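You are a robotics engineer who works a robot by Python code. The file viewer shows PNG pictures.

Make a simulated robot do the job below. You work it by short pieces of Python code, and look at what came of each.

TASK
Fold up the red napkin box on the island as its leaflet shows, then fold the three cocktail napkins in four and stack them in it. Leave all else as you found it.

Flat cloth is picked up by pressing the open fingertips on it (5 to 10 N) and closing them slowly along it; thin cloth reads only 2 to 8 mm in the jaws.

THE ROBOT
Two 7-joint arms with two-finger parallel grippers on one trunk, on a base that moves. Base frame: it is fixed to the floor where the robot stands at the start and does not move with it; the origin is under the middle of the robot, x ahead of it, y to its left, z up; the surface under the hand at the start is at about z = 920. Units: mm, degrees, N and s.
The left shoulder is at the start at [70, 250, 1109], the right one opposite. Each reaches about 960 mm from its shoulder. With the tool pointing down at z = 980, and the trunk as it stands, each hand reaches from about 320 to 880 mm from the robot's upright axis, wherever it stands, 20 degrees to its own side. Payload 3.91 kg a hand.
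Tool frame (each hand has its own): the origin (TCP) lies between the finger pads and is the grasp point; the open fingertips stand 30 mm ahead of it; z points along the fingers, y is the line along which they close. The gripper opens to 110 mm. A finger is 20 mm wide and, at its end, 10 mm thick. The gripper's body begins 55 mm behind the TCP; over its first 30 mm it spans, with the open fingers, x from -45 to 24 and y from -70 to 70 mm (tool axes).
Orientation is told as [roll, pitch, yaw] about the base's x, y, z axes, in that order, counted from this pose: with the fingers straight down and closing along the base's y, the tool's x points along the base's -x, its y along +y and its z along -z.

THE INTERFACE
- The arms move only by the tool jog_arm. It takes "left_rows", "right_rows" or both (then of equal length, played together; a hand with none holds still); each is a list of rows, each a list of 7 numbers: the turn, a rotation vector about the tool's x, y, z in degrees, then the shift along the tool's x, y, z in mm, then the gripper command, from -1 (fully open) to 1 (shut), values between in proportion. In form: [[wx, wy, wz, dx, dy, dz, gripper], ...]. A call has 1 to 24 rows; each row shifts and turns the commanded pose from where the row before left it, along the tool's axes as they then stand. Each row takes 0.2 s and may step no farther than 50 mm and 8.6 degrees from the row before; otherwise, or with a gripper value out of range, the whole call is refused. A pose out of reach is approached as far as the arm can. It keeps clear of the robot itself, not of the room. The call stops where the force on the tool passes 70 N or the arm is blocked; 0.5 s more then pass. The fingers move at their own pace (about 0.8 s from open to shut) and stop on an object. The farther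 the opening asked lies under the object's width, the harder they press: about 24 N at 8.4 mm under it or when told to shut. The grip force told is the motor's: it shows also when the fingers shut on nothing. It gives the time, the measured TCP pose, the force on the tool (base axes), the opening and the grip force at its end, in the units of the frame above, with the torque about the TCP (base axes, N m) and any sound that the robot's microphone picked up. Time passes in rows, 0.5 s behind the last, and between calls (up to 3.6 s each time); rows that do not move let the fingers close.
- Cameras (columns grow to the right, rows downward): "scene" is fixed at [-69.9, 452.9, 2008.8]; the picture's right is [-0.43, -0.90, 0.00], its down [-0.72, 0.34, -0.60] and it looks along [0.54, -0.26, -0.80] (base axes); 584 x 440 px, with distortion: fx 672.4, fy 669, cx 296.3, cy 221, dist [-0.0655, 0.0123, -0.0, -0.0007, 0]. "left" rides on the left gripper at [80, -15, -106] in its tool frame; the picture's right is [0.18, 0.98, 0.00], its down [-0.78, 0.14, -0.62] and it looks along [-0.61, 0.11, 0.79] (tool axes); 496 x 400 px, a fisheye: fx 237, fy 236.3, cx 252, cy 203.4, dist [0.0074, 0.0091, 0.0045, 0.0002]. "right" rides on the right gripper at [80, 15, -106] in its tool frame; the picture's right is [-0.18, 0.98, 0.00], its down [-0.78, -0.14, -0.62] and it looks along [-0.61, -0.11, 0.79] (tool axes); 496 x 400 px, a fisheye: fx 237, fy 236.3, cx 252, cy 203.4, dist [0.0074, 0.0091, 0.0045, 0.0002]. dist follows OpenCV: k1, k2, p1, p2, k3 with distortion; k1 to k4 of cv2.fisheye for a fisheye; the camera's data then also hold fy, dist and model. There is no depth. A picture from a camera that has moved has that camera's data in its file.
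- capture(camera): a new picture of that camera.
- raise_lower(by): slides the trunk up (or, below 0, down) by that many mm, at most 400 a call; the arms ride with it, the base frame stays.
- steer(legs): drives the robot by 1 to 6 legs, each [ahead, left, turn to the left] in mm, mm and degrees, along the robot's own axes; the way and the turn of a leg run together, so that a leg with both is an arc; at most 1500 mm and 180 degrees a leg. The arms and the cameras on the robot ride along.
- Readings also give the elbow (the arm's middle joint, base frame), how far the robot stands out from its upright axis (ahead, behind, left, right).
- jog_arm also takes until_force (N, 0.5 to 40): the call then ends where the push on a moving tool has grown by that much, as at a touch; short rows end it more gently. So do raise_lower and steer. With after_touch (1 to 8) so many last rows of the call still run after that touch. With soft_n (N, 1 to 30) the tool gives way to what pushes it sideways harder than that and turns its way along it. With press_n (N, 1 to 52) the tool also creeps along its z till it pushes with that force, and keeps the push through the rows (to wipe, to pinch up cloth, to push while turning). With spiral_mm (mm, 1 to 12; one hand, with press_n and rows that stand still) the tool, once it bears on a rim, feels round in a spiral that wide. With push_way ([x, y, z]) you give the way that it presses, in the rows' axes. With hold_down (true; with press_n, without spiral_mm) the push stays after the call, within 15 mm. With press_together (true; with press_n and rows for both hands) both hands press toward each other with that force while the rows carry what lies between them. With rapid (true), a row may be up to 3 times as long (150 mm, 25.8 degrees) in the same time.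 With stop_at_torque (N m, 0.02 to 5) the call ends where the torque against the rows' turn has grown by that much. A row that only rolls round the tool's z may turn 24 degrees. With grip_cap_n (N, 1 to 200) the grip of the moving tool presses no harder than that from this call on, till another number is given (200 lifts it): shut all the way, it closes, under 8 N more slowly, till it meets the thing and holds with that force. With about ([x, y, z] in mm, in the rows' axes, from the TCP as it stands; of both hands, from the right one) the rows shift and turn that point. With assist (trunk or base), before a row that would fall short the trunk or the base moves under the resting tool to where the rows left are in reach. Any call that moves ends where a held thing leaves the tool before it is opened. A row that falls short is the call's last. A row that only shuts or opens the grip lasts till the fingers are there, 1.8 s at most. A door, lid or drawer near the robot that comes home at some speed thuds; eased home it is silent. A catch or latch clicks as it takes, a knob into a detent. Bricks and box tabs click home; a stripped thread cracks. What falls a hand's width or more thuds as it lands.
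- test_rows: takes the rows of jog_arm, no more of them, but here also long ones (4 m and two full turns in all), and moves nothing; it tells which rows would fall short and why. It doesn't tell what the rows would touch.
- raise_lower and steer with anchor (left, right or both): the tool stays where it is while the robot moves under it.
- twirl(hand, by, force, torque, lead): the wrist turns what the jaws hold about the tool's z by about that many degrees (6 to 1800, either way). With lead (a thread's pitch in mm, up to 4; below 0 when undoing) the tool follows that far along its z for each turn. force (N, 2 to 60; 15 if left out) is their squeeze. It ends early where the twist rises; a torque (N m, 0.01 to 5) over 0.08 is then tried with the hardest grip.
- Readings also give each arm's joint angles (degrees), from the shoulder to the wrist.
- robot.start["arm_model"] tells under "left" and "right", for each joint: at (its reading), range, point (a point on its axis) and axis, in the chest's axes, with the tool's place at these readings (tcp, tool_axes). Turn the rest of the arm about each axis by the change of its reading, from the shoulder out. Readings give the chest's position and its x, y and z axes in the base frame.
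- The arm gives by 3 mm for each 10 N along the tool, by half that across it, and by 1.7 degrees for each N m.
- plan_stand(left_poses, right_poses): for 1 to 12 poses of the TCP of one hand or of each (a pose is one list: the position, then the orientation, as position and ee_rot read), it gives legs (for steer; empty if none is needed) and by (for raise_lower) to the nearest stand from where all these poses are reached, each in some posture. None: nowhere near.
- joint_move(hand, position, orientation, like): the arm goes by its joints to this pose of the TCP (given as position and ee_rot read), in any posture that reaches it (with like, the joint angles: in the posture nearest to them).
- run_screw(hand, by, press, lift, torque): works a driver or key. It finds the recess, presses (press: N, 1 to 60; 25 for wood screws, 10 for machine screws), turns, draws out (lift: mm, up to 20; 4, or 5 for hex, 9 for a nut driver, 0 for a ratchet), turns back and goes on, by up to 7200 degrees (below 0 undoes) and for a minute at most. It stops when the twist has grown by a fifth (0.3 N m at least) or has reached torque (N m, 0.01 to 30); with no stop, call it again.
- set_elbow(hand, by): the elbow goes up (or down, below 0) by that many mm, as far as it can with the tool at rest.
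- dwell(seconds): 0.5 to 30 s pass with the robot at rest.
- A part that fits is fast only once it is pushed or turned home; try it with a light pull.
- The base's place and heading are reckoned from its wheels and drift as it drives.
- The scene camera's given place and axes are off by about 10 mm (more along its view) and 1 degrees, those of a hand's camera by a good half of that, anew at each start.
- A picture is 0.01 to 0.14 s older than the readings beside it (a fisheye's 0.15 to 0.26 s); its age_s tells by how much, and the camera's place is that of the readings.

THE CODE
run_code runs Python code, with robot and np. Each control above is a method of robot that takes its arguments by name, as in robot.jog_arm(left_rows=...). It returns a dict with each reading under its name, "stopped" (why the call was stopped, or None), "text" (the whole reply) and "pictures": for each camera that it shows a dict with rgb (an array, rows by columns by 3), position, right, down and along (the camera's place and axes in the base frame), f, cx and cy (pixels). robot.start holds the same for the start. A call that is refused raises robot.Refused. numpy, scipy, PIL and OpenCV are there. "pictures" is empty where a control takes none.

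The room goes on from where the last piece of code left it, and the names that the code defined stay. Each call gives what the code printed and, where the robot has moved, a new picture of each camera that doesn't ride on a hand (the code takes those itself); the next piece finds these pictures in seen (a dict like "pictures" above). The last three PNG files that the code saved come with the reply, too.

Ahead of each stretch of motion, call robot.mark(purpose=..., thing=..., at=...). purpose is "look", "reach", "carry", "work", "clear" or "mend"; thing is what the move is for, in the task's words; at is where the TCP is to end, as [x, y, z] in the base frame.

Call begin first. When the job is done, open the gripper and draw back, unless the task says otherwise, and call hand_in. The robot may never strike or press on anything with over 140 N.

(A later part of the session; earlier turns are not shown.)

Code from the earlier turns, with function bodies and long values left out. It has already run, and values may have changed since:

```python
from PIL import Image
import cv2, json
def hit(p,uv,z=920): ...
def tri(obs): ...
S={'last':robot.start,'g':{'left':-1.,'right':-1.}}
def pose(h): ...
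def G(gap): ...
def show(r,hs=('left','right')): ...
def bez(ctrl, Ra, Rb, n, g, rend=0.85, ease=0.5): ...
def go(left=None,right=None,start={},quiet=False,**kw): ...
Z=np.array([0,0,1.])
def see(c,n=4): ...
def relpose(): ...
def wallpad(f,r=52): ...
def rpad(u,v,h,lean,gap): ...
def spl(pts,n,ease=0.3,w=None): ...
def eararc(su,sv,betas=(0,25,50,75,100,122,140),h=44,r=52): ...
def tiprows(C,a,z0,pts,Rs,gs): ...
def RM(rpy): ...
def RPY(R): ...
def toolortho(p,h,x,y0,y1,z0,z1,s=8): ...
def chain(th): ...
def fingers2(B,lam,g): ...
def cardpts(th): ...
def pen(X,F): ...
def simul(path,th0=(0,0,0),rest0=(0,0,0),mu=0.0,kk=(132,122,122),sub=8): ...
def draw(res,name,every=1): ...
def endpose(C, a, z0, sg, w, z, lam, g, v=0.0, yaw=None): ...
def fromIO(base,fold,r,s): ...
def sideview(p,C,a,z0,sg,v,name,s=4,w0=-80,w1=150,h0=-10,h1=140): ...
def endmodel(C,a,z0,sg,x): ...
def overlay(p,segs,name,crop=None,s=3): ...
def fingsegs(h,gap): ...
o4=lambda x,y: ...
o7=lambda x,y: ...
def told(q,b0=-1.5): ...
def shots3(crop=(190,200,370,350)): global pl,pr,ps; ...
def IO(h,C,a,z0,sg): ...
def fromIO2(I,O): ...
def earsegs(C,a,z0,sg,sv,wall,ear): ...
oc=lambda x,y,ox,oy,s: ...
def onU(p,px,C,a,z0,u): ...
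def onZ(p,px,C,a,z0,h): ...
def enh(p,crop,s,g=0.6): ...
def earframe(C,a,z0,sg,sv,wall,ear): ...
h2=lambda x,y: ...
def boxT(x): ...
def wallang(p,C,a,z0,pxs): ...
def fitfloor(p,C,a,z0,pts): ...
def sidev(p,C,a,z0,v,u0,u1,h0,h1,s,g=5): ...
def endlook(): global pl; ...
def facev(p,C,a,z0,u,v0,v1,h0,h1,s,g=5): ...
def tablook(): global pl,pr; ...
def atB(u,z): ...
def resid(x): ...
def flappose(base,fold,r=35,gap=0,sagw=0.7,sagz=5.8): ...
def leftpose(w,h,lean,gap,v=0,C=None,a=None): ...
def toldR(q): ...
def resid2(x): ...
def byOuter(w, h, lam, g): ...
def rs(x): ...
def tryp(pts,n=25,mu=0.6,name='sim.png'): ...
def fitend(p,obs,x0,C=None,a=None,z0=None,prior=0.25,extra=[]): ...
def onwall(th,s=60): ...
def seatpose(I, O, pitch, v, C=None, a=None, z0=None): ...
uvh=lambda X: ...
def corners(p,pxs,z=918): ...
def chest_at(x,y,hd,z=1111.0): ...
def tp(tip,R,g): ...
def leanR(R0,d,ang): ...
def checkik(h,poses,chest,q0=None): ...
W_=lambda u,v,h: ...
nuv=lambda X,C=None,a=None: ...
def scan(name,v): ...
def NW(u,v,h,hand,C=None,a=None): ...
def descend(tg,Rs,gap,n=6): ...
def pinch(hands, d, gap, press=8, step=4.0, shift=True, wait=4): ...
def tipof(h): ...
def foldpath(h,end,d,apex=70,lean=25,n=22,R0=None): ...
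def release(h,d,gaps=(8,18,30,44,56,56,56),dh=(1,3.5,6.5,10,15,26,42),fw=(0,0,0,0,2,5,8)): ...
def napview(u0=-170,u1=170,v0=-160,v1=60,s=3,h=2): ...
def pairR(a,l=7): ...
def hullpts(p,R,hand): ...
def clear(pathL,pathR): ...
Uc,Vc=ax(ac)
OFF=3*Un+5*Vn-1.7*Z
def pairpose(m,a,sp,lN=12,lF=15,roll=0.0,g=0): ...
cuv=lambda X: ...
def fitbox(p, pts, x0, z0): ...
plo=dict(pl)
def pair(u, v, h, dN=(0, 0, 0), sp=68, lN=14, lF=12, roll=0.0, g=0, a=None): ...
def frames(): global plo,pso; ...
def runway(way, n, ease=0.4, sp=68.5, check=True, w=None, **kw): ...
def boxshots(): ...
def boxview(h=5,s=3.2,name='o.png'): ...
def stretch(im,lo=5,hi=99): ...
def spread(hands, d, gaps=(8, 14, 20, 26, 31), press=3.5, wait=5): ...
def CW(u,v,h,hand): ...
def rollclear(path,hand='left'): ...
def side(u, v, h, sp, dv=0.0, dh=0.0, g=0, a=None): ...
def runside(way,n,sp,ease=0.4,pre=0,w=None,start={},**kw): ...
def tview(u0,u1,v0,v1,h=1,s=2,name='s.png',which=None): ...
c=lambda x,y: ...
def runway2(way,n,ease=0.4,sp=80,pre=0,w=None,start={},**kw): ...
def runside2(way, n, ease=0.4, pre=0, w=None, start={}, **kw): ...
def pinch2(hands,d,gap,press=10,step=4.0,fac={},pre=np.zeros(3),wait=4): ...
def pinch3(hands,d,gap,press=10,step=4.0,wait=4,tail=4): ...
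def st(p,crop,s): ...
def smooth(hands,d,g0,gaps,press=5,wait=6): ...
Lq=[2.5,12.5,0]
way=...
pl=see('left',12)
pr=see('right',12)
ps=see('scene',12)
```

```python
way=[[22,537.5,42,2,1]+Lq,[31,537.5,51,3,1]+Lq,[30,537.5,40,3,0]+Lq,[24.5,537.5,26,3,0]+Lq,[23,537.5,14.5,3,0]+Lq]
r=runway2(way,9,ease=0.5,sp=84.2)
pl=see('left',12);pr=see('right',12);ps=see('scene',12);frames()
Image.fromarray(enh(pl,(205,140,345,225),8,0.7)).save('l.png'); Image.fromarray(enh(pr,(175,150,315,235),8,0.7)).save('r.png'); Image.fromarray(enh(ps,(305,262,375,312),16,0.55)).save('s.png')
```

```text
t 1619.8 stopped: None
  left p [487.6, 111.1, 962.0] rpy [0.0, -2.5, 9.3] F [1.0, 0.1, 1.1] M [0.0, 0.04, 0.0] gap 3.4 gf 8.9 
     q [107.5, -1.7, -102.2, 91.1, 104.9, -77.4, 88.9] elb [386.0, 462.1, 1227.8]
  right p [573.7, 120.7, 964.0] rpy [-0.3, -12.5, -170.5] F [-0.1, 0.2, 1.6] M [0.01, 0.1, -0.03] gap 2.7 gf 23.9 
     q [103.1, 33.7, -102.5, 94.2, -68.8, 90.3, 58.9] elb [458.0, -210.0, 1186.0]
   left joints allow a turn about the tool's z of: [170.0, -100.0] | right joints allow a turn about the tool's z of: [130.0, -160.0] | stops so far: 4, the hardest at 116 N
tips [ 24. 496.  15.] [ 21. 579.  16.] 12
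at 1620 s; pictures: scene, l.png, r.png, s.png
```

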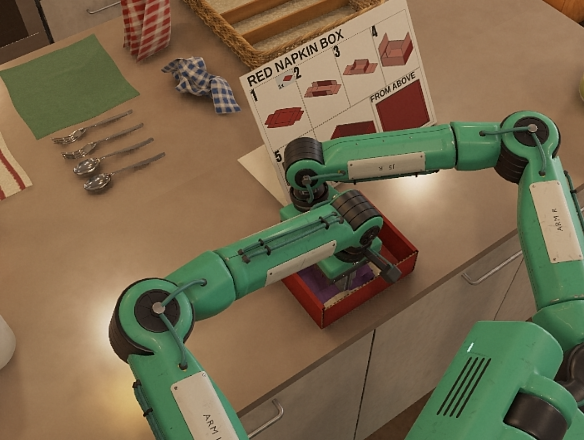

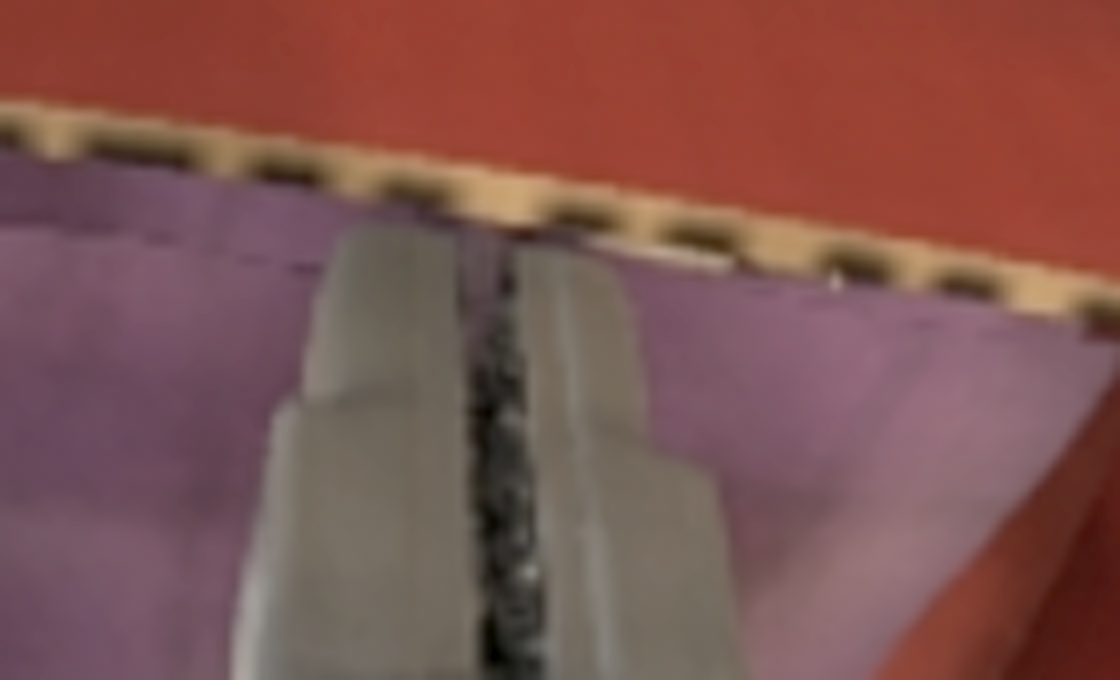

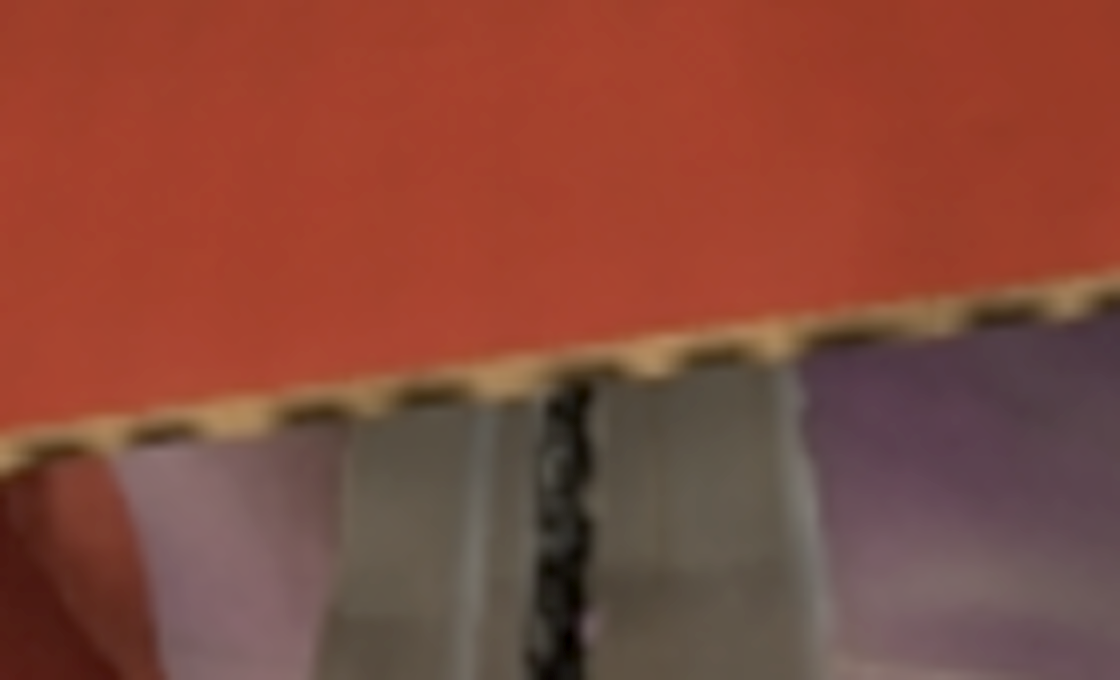

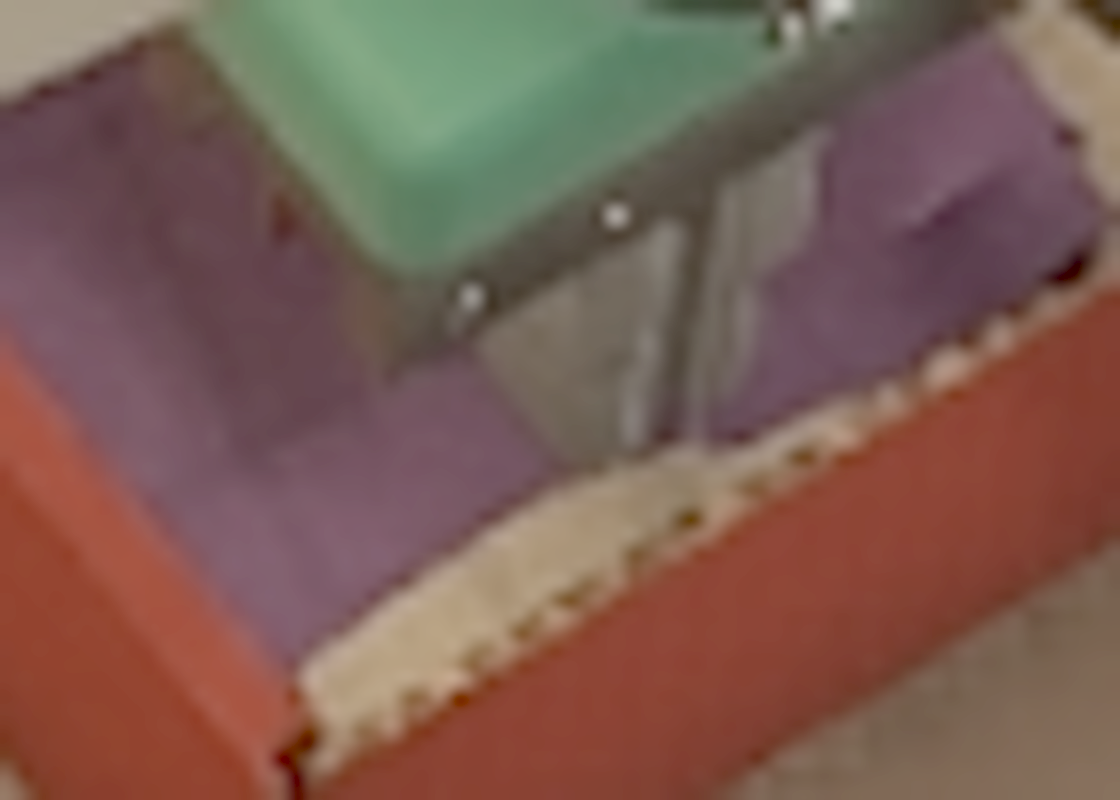

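```python
robot.mark(purpose='clear',thing='purple cocktail napkin',at=[float(x) for x in CW(45,605,160,'right')])
a={}
for h,gs in (('left',(9,15,21,27,33,39,45,51,51)),('right',(9,14,20,25,30,35,40,45,45))):
    p,R=pose(h); g0=S['last'][h+'_finger_gap']; rows=[[0,0,0,0,0,0,1.0]]*2
    for g in gs:
        s=R.T@(Uc*(g-g0)/2); g0=g; rows.append([0,0,0,*[float(x) for x in s],G(g)])
    a[h+'_rows']=rows; S['g'][h]=G(gs[-1])
r=robot.jog_arm(**a,press_n=4.5); S['last']=r; show(r)
print(np.round(cuv(tipof('left')-OFF),1),np.round(cuv(tipof('right')),1))
pL0,RL0=pose('left'); pR0,RR0=pose('right')
oL=[(pL0+Z*d,RL0,G(51)) for d in (6,20,45,75,100,118)]; oR=[(pR0-RR0[:,2]*d*0.3+Z*d*0.7,RR0,G(45)) for d in (6,20,45,75,100,118)]
print(clear(oL,oR)); go(oL,oR,quiet=True)
pl=see('left',10);pr=see('right',10);ps=see('scene',10);frames(); boxview(24,2.4)
Image.fromarray(enh(pl,(150,75,325,215),6,0.7)).save('l.png'); Image.fromarray(enh(pr,(185,65,360,205),6,0.7)).save('r.png')
```

```text
t 1623.0 stopped: None
  left p [483.2, 134.8, 961.1] rpy [-0.2, -2.6, 9.3] F [0.5, -0.6, 0.4] M [-0.02, 0.05, 0.01] gap 50.9 gf 0.2 
     q [107.6, 1.8, -102.4, 94.8, 104.0, -77.0, 89.1] elb [383.1, 486.0, 1229.1]
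  right p [568.5, 141.9, 956.8] rpy [0.2, -12.4, -170.6] F [0.1, 0.2, 2.9] M [-0.07, 0.0, -0.02] gap 45.8 gf 0.0 
     q [102.4, 31.0, -102.4, 93.7, -69.2, 89.6, 60.9] elb [464.9, -191.9, 1184.1]
   left joints allow a turn about the tool's z of: [170.0, -100.0] | right joints allow a turn about the tool's z of: [130.0, -160.0] | stops so far: 4, the hardest at 116 N
[ 47.6 495.4  13.8] [ 43.  577.9   8.5]
[11, 12, 13, 15, 17, 18]
at 1625 s; pictures: scene, o.png, l.png, r.png
```

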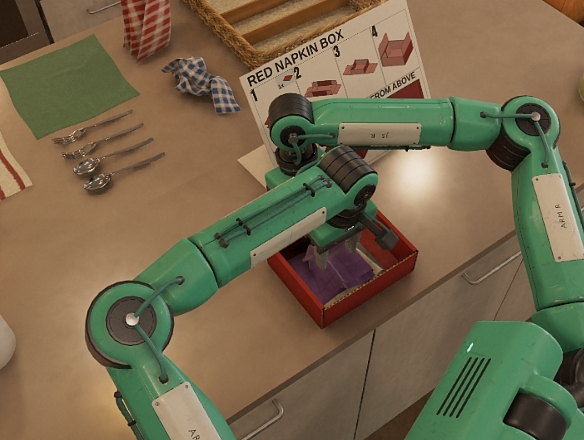

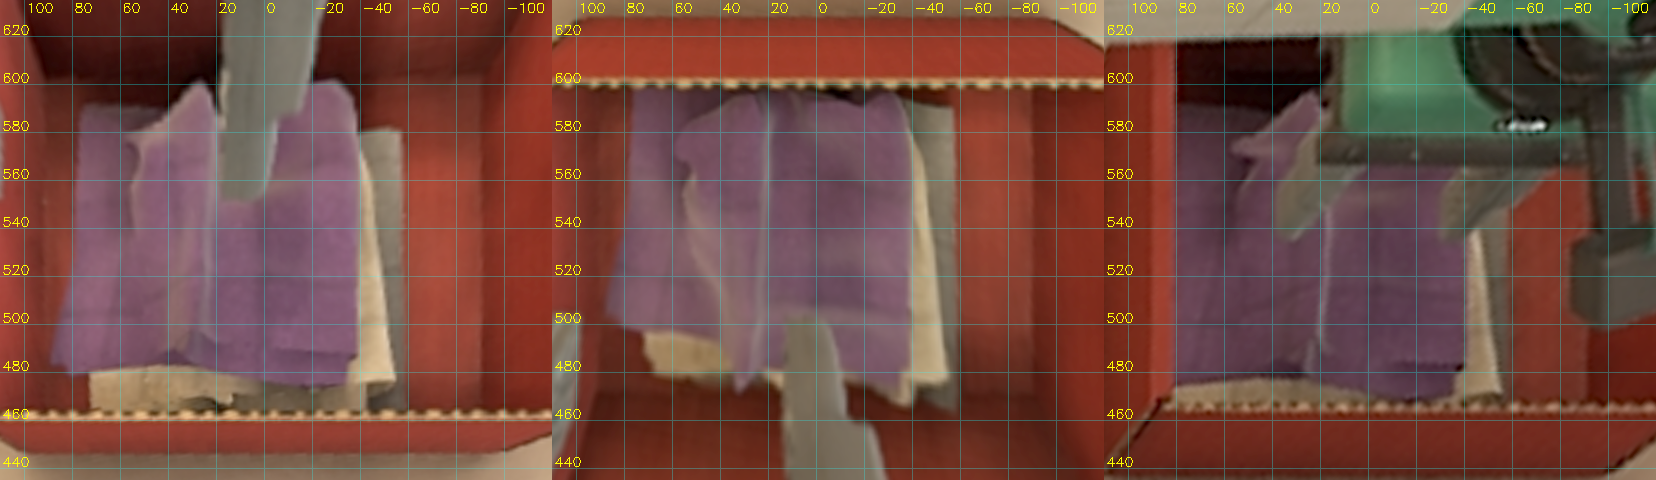

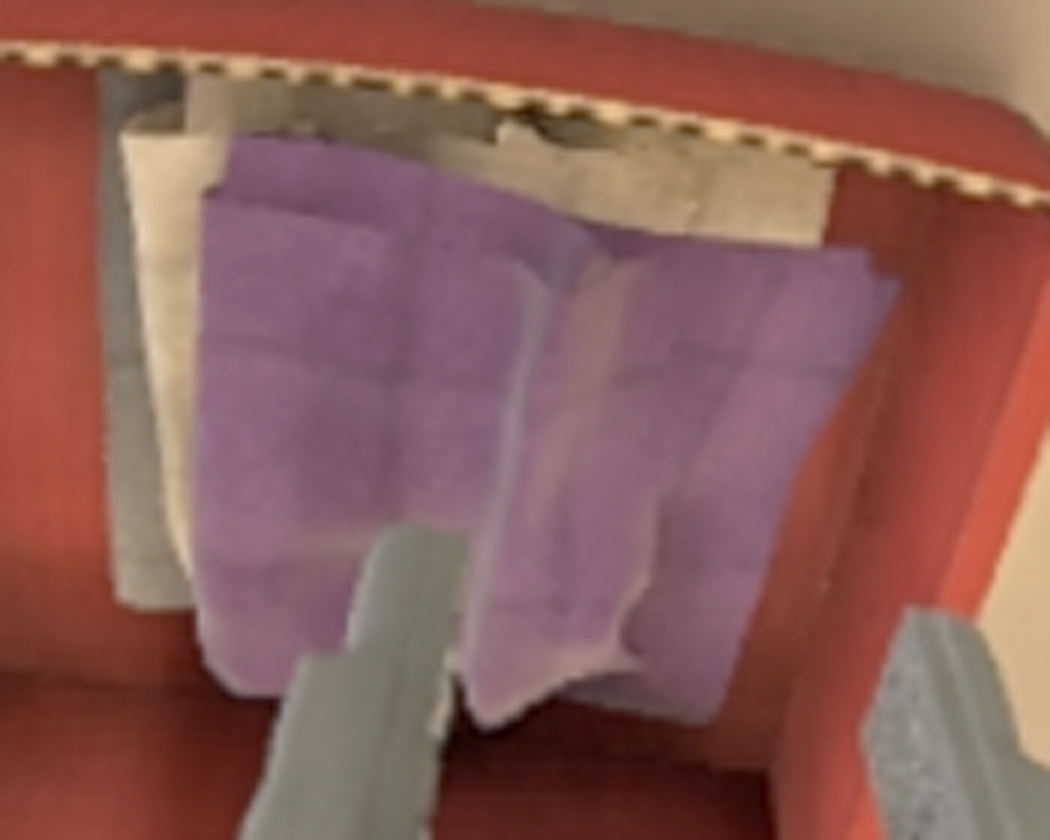

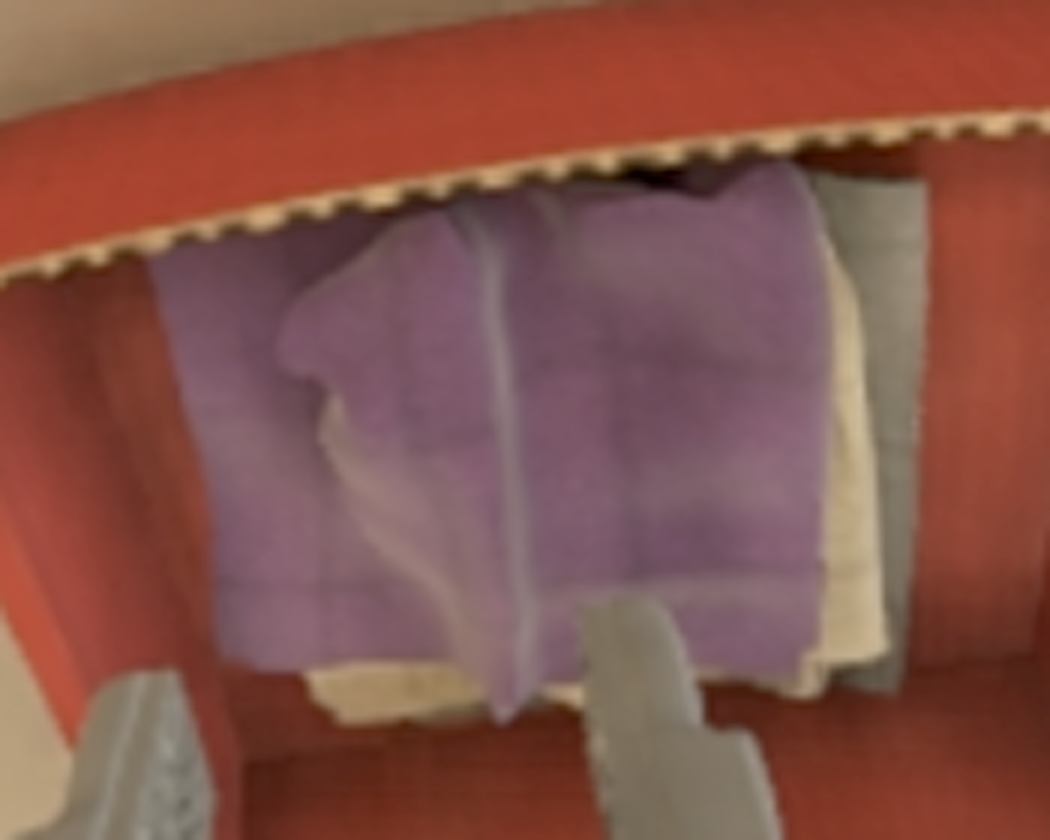

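```python
pl=see('left',24);pr=see('right',24);ps=see('scene',20);frames()
def stp(p,crop,s,lo=2,hi=99):
    im=cv2.resize(p['rgb'][crop[1]:crop[3],crop[0]:crop[2]],None,fx=s,fy=s,interpolation=cv2.INTER_LANCZOS4); f=im.astype(float); g=f.sum(2)
    m=(f[...,2]>f[...,1]*1.02)&(f[...,2]>0.6*f[...,0]); a,b=np.percentile(g[m],[lo,hi]); o=np.clip((g-a)/(b-a),0,1)*255; o=np.repeat(o[...,None],3,2).astype(np.uint8); o[~m]=im[~m]; return o
Image.fromarray(stp(pl,(215,100,310,205),10)).save('l.png'); Image.fromarray(stp(pr,(200,85,295,195),10)).save('r.png'); Image.fromarray(stp(ps,(285,235,375,312),12)).save('s.png')
print('ridge near',np.round(cuv(tri([(plo,[oc(560,290,150,75,6)]),(pr,[oc(507,722,185,65,6)])]))))
print('ridge far',np.round(cuv(tri([(plo,[oc(485,728,150,75,6)]),(pr,[oc(445,210,185,65,6)])]))))
print('far corner',np.round(cuv(tri([(plo,[oc(640,665,150,75,6)]),(pr,[oc(282,335,185,65,6)])]))))
print('low near',np.round(cuv(tri([(plo,[oc(900,280,150,75,6)]),(pr,[oc(218,660,185,65,6)])]))))
print('fold near',np.round(cuv(tri([(plo,[oc(205,200,150,75,6)]),(pr,[oc(815,650,185,65,6)])]))))
```

```text
ridge near [ 30. 490.  42.]
ridge far [ 26. 598.  28.]
far corner [ 57. 578.  25.]
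low near [ 93. 489.   7.]
fold near [-37. 486.  30.]
at 1625 s; pictures: l.png, r.png, s.png
```

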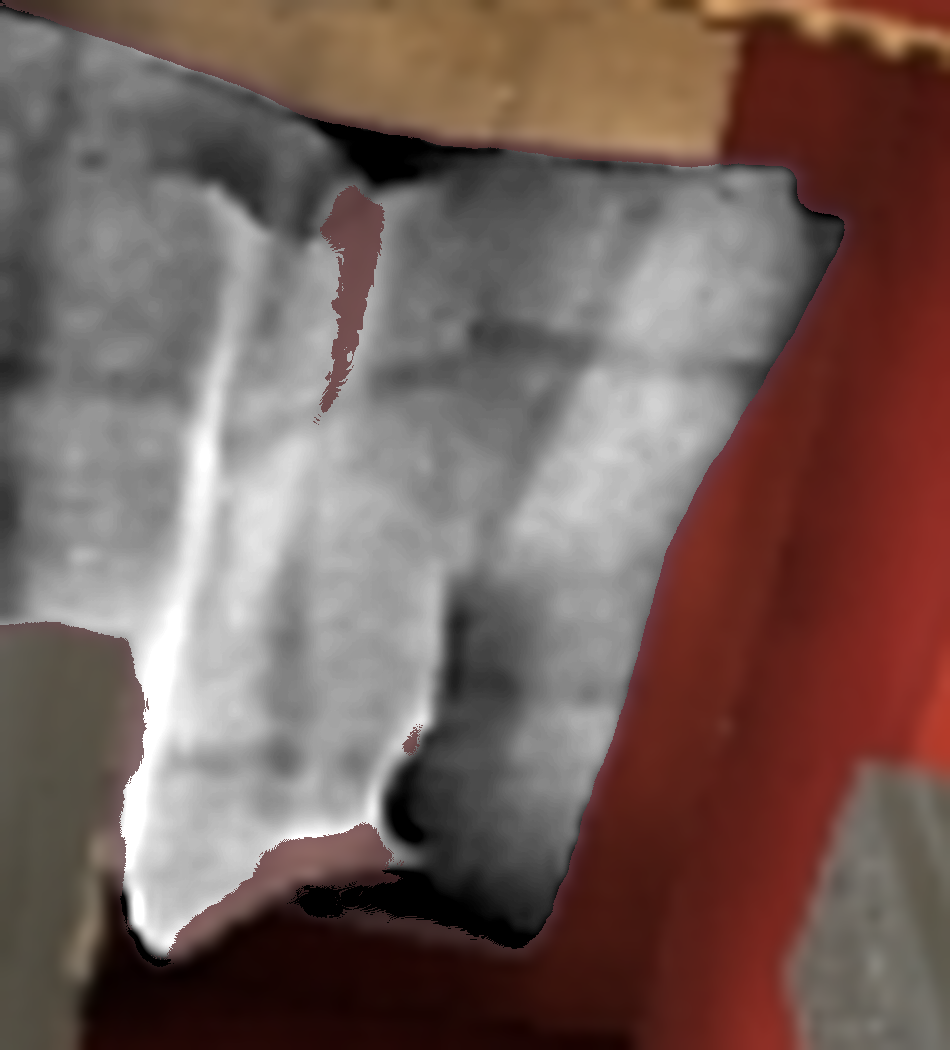

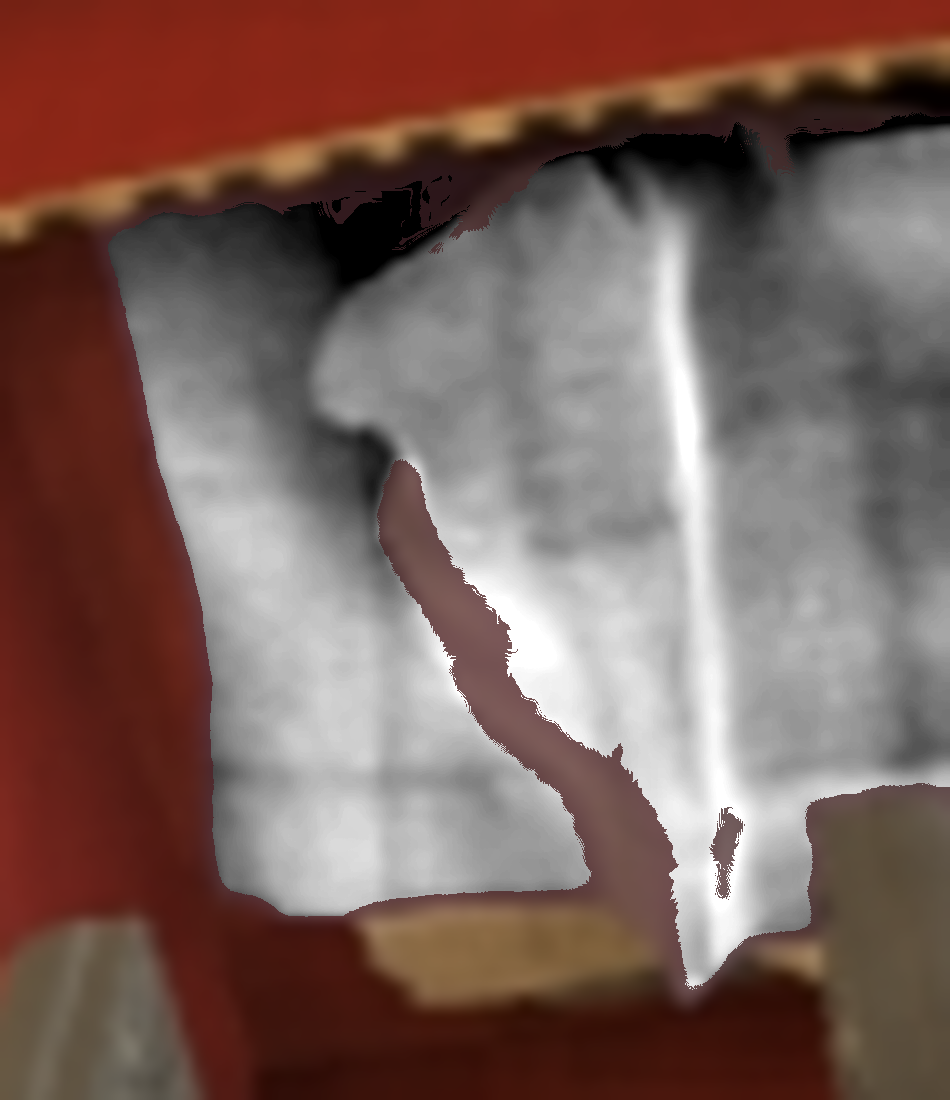

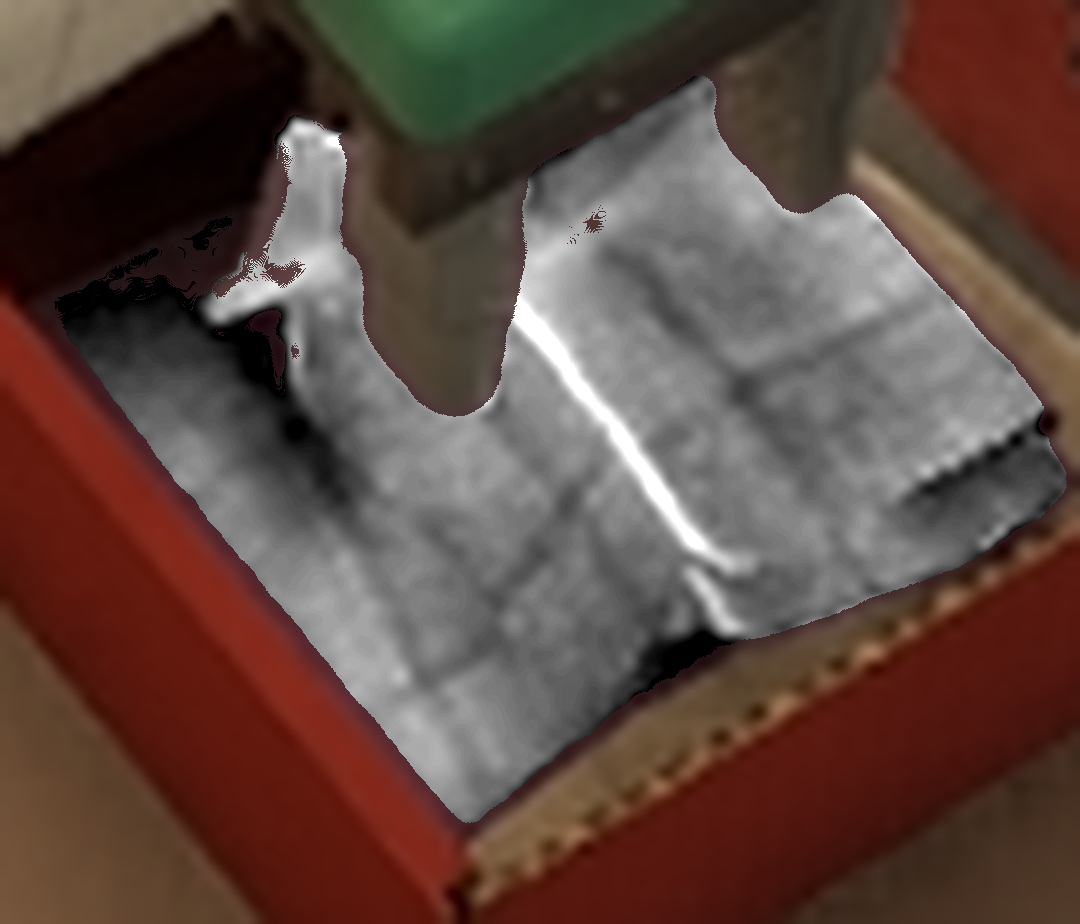

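```python
robot.mark(purpose='work',thing='purple cocktail napkin',at=[float(x) for x in CW(43,500,41,'left')])
pL0,RL0=pose('left'); pR0,RR0=pose('right')
tL=tp(CW(28,500,15,'left'),RL0,26)
pathL=bez([pL0,tL[0]+Z*70,tL[0]+Z*25,tL[0]],RL0,RL0,9,G(26),ease=0.8)
c_=clear(pathL,[(pR0,RR0,0)]*len(pathL)); print(c_)
if min(c_)>=7:
    r=go(pathL,quiet=True); print(r['left_contact_force'])
    r=smooth(['left'],Uc,26,(31,36,41,46,51,56,60),press=4.5,wait=6)
    print(np.round(cuv(tipof('left')-OFF),1))
    pl=see('left',10);pr=see('right',10);ps=see('scene',10);frames()
    Image.fromarray(enh(pl,(165,135,345,235),6,0.7)).save('l.png'); Image.fromarray(enh(pr,(185,65,360,205),6,0.7)).save('r.png')
```

```text
[17, 17, 16, 18, 19, 17, 13, 14, 15]
[0.3, -0.3, 1.1]
t 1630.0 stopped: None
  left p [488.9, 132.5, 958.9] rpy [-0.4, -2.5, 9.4] F [0.7, -1.8, 4.4] M [-0.2, 0.09, 0.02] gap 60.5 gf 0.7 
     q [106.6, 1.5, -101.8, 93.6, 103.4, -77.6, 88.6] elb [385.1, 485.2, 1221.9]
  right p [575.2, 142.4, 1072.9] rpy [0.3, -12.4, -170.6] F [0.6, 0.1, -0.1] M [0.0, 0.07, -0.03] gap 45.8 gf 0.1 
     q [110.2, 29.6, -97.2, 88.1, -62.2, 100.0, 59.8] elb [455.0, -184.9, 1233.0]
   left joints allow a turn about the tool's z of: [260.0, -100.0] | stops so far: 4, the hardest at 116 N
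[ 44.3 500.5  11.6]
at 1630 s; pictures: scene, l.png, r.png
```

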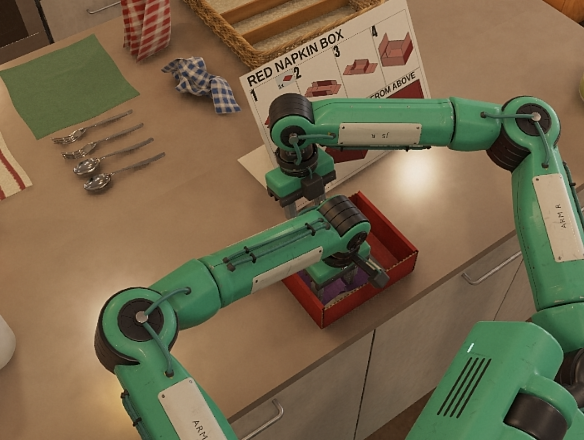

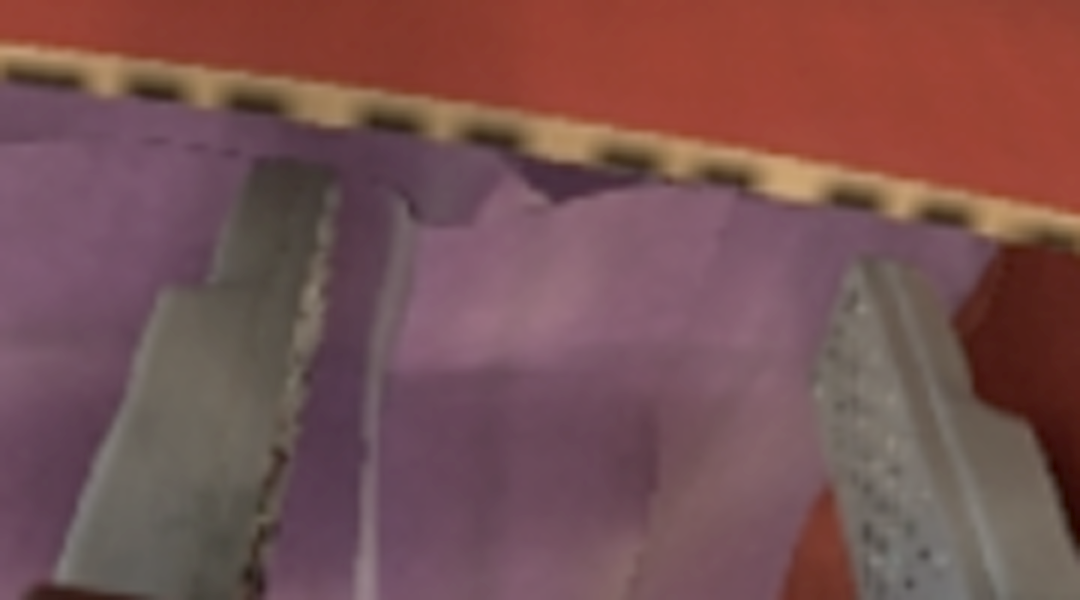

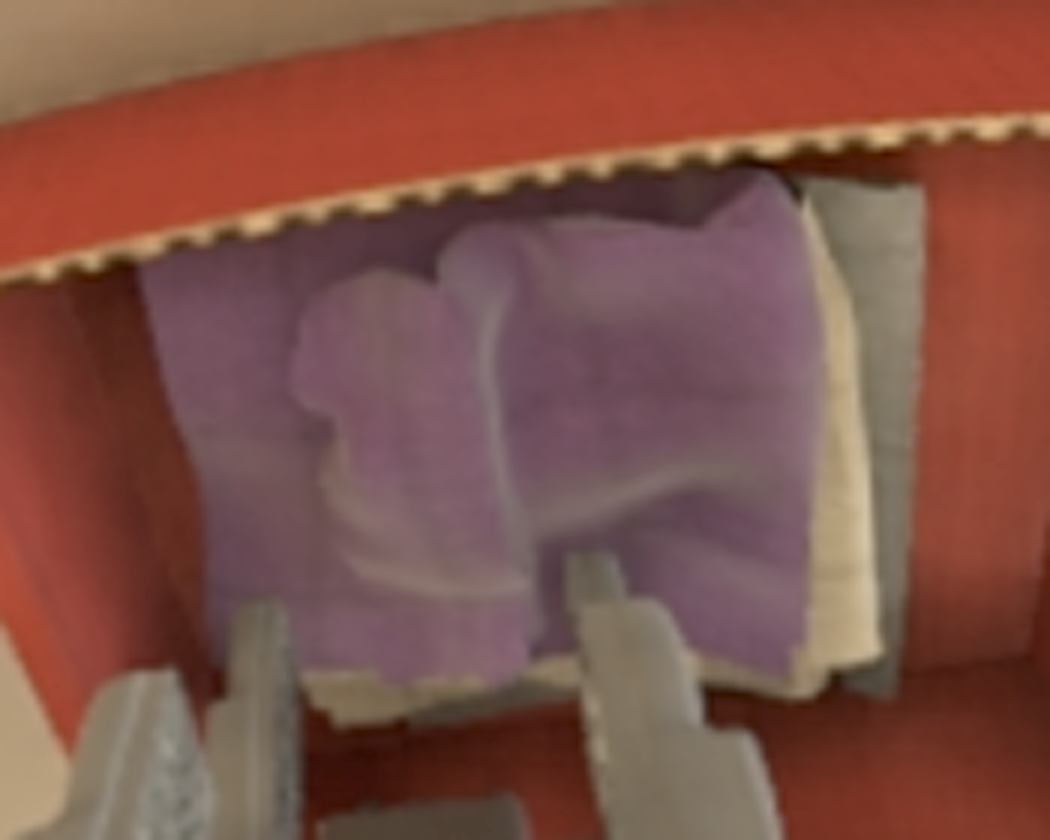

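```python
robot.mark(purpose='mend',thing='purple cocktail napkin',at=[float(x) for x in CW(48,512,60,'left')])
p,R=pose('left'); pR0,RR0=pose('right')
e=tp(CW(26,508,62,'left'),R,26)
pathL=[(p+Z*8,R,G(60)),(p+Z*24,R,G(60))]+bez([p+Z*24,p+Z*52,e[0]],R,R,4,G(26),ease=0.6)
c_=clear(pathL,[(pR0,RR0,0)]*len(pathL)); print(c_)
if min(c_)>=7:
    go(pathL,quiet=True)
    pl=see('left',16);pr=see('right',16);ps=see('scene',10);frames()
    Image.fromarray(enh(pl,(165,110,345,235),6,0.7)).save('l.png'); Image.fromarray(enh(pr,(185,65,360,205),6,0.7)).save('r.png'); boxview(26,2.4)
```

```text
[13, 13, 15, 16, 14, 11]
at 1632 s; pictures: scene, l.png, r.png, o.png
```

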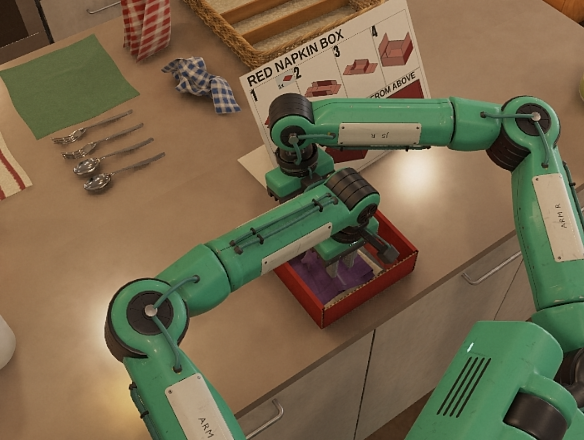

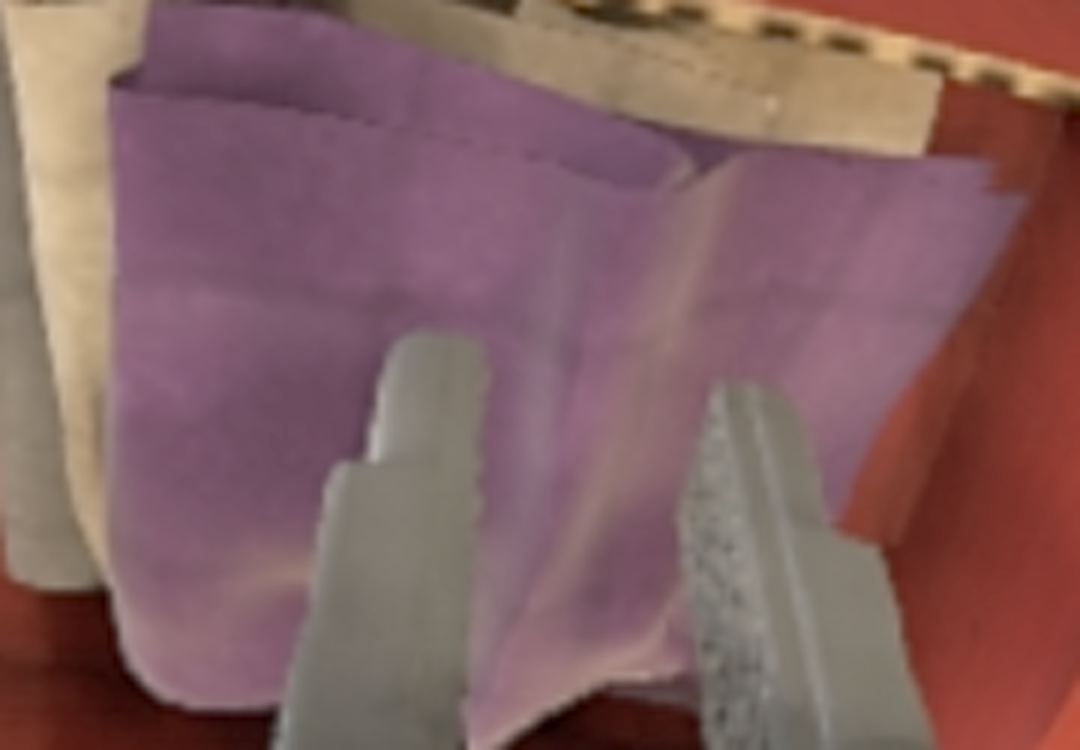

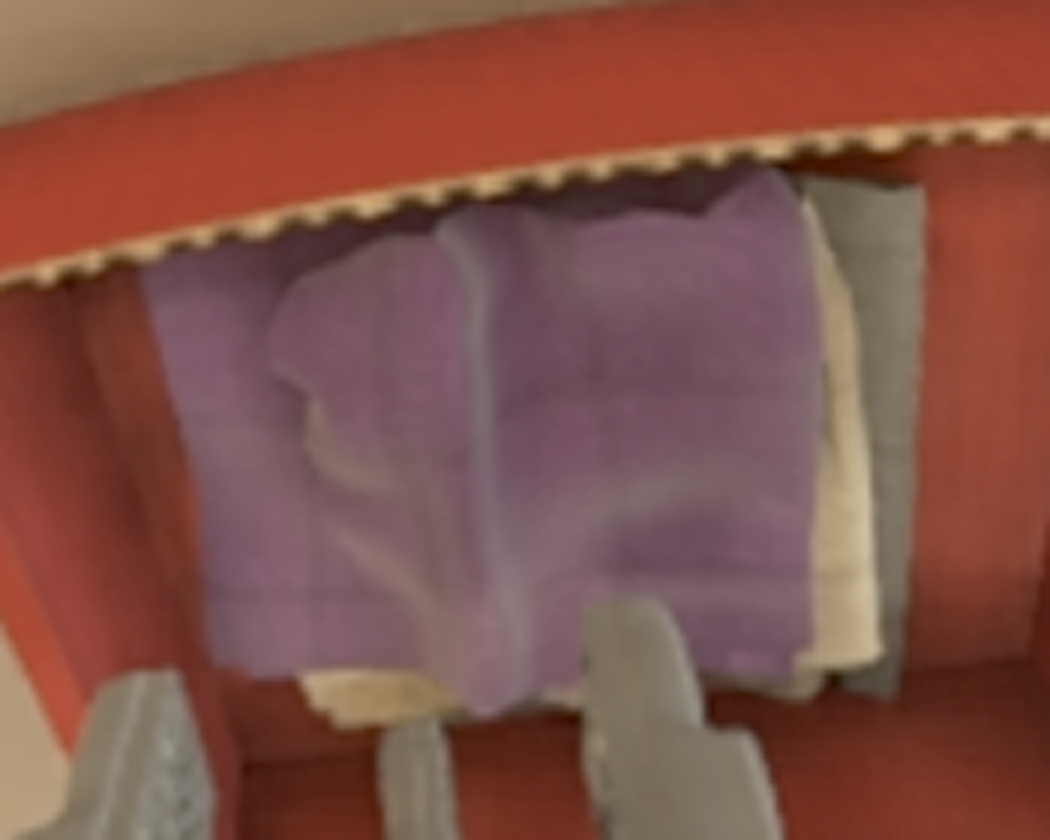

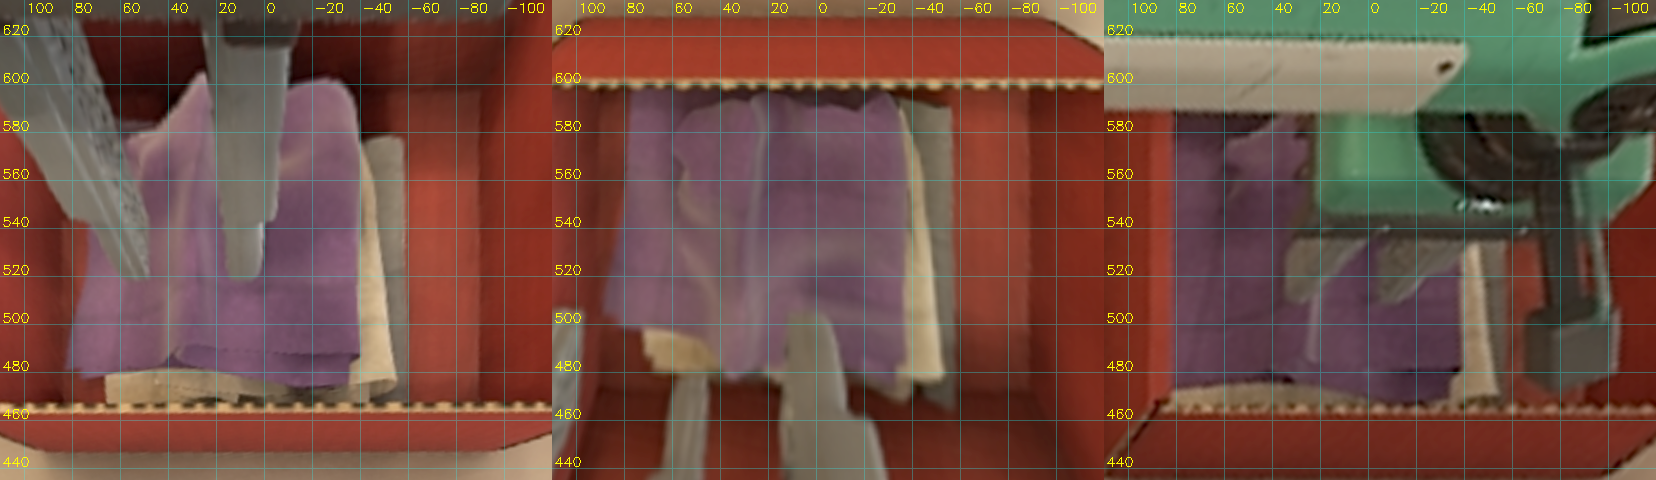

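```python
import inspect
boxshots()
print(cuv(tipof('left')-OFF), cuv(tipof('right')))
print(S['last']['text'][:1500])
```

```text
[ 25.97 507.56  59.63] [ 42.27 584.75 124.51]
t: 1631.6
left_position: [498.9, 115.5, 1006.9]
left_ee_rot: [-0.1, -2.6, 9.5]
left_contact_force: [0.5, 0.0, -0.3]
left_moment: [-0.01, 0.08, 0.02]
left_finger_gap: 26.1
left_finger_force: 0.2
left_joint angles: [109.1, -0.7, -98.0, 88.6, 106.6, -82.4, 86.4]
left_elbow: [382.0, 468.0, 1240.1]
right_position: [575.4, 142.4, 1072.8]
right_ee_rot: [0.3, -12.5, -170.6]
right_contact_force: [0.6, 0.1, 0.0]
right_moment: [0.01, 0.07, -0.03]
right_finger_gap: 45.8
right_finger_force: 0.1
right_joint angles: [110.3, 29.6, -97.2, 88.2, -62.2, 100.0, 59.9]
right_elbow: [455.0, -184.9, 1233.0]
left joints allow a turn about the tool's z of: [260.0, -90.0]
trunk travel left (down, up): [-547.0, 393.0]
robot x, y, heading: [-21.6, 167.0, 10.0]
stands out: [720.0, 290.0, 310.0, 510.0]
chest position: [-15.7, 167.5, 1111.2]
chest axes: [[0.9846, 0.1748, -0.0044], [-0.1748, 0.9846, 0.0012], [0.0046, -0.0004, 1.0]]
stops so far: 4, the hardest at 116 N
at 1632 s; pictures: l.png, r.png, s.png
```

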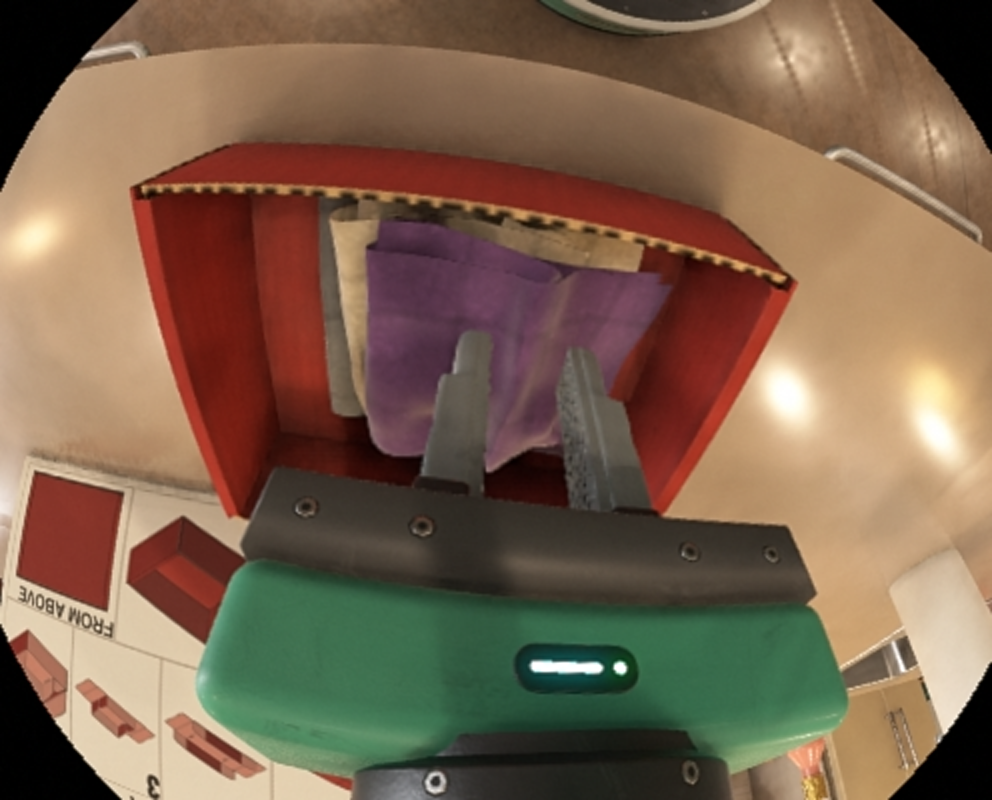

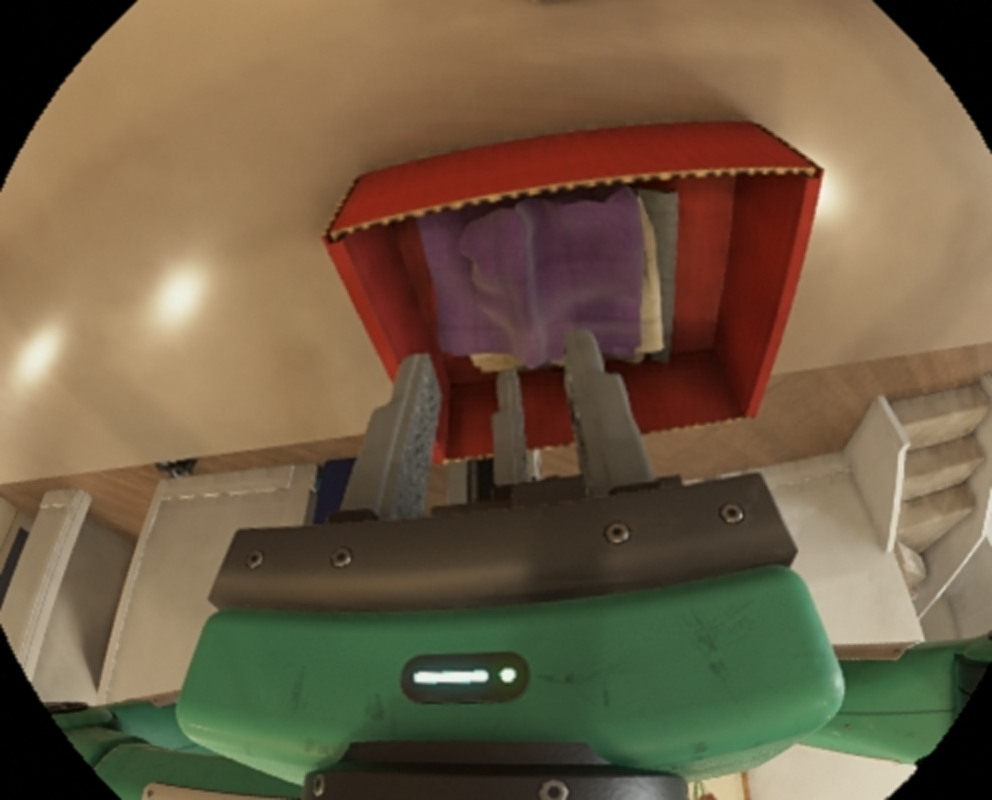

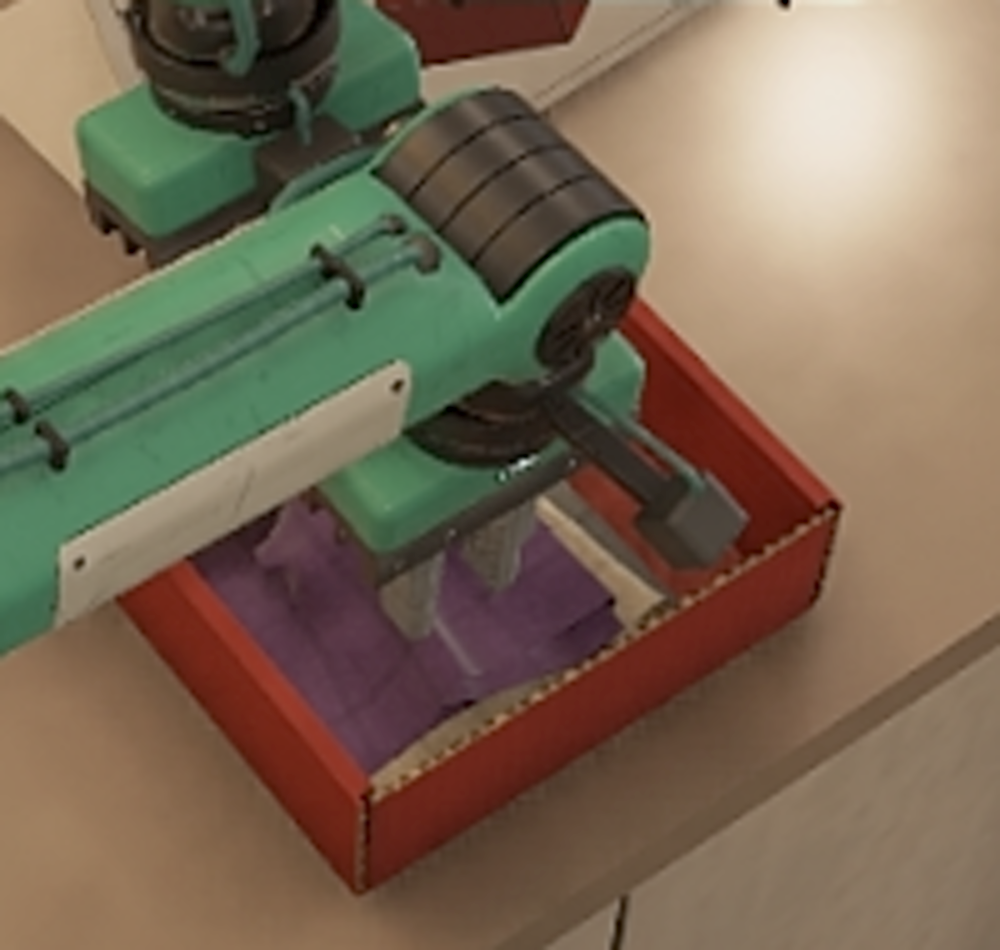

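```python
pL,RL=pose('left'); pR,RR=pose('right')
tgt=CW(30,511,25,'left')
path=bez([pL,tgt-30*RL[:,2]+[0,0,12],tgt-30*RL[:,2]],RL,RL,4,G(26),ease=0.8)
print(clear(path,[(pR,RR,0)]*len(path)))
p2=[(path[-1][0]+Uc*d,RL,0) for d in (12,24)]
print(clear(p2,[(pR,RR,0)]*2))
```

```text
[11, 7, 4, 2]
[2, 2]
at 1632 s; pictures: none, as the robot has not moved
```

```python
pathR=bez([pR,pR+Vc*6,pR+Vc*11],RR,RR,4,S['g']['right'],ease=0.5)
print(clear(path,pathR), clear(p2,[pathR[-1]]*2))
robot.mark(purpose='reach',thing='purple napkin',at=[float(x) for x in path[-1][0]])
r=go(left=path,right=pathR,quiet=True)
print(r['stopped'],r['left_contact_force'],cuv(tipof('left')-OFF))
boxshots()
```

```text
[13, 12, 11, 12] [12, 13]
None [0.5, -0.1, -0.2] [ 30.5  511.29  25.33]
at 1633 s; pictures: scene, l.png, r.png, s.png
```

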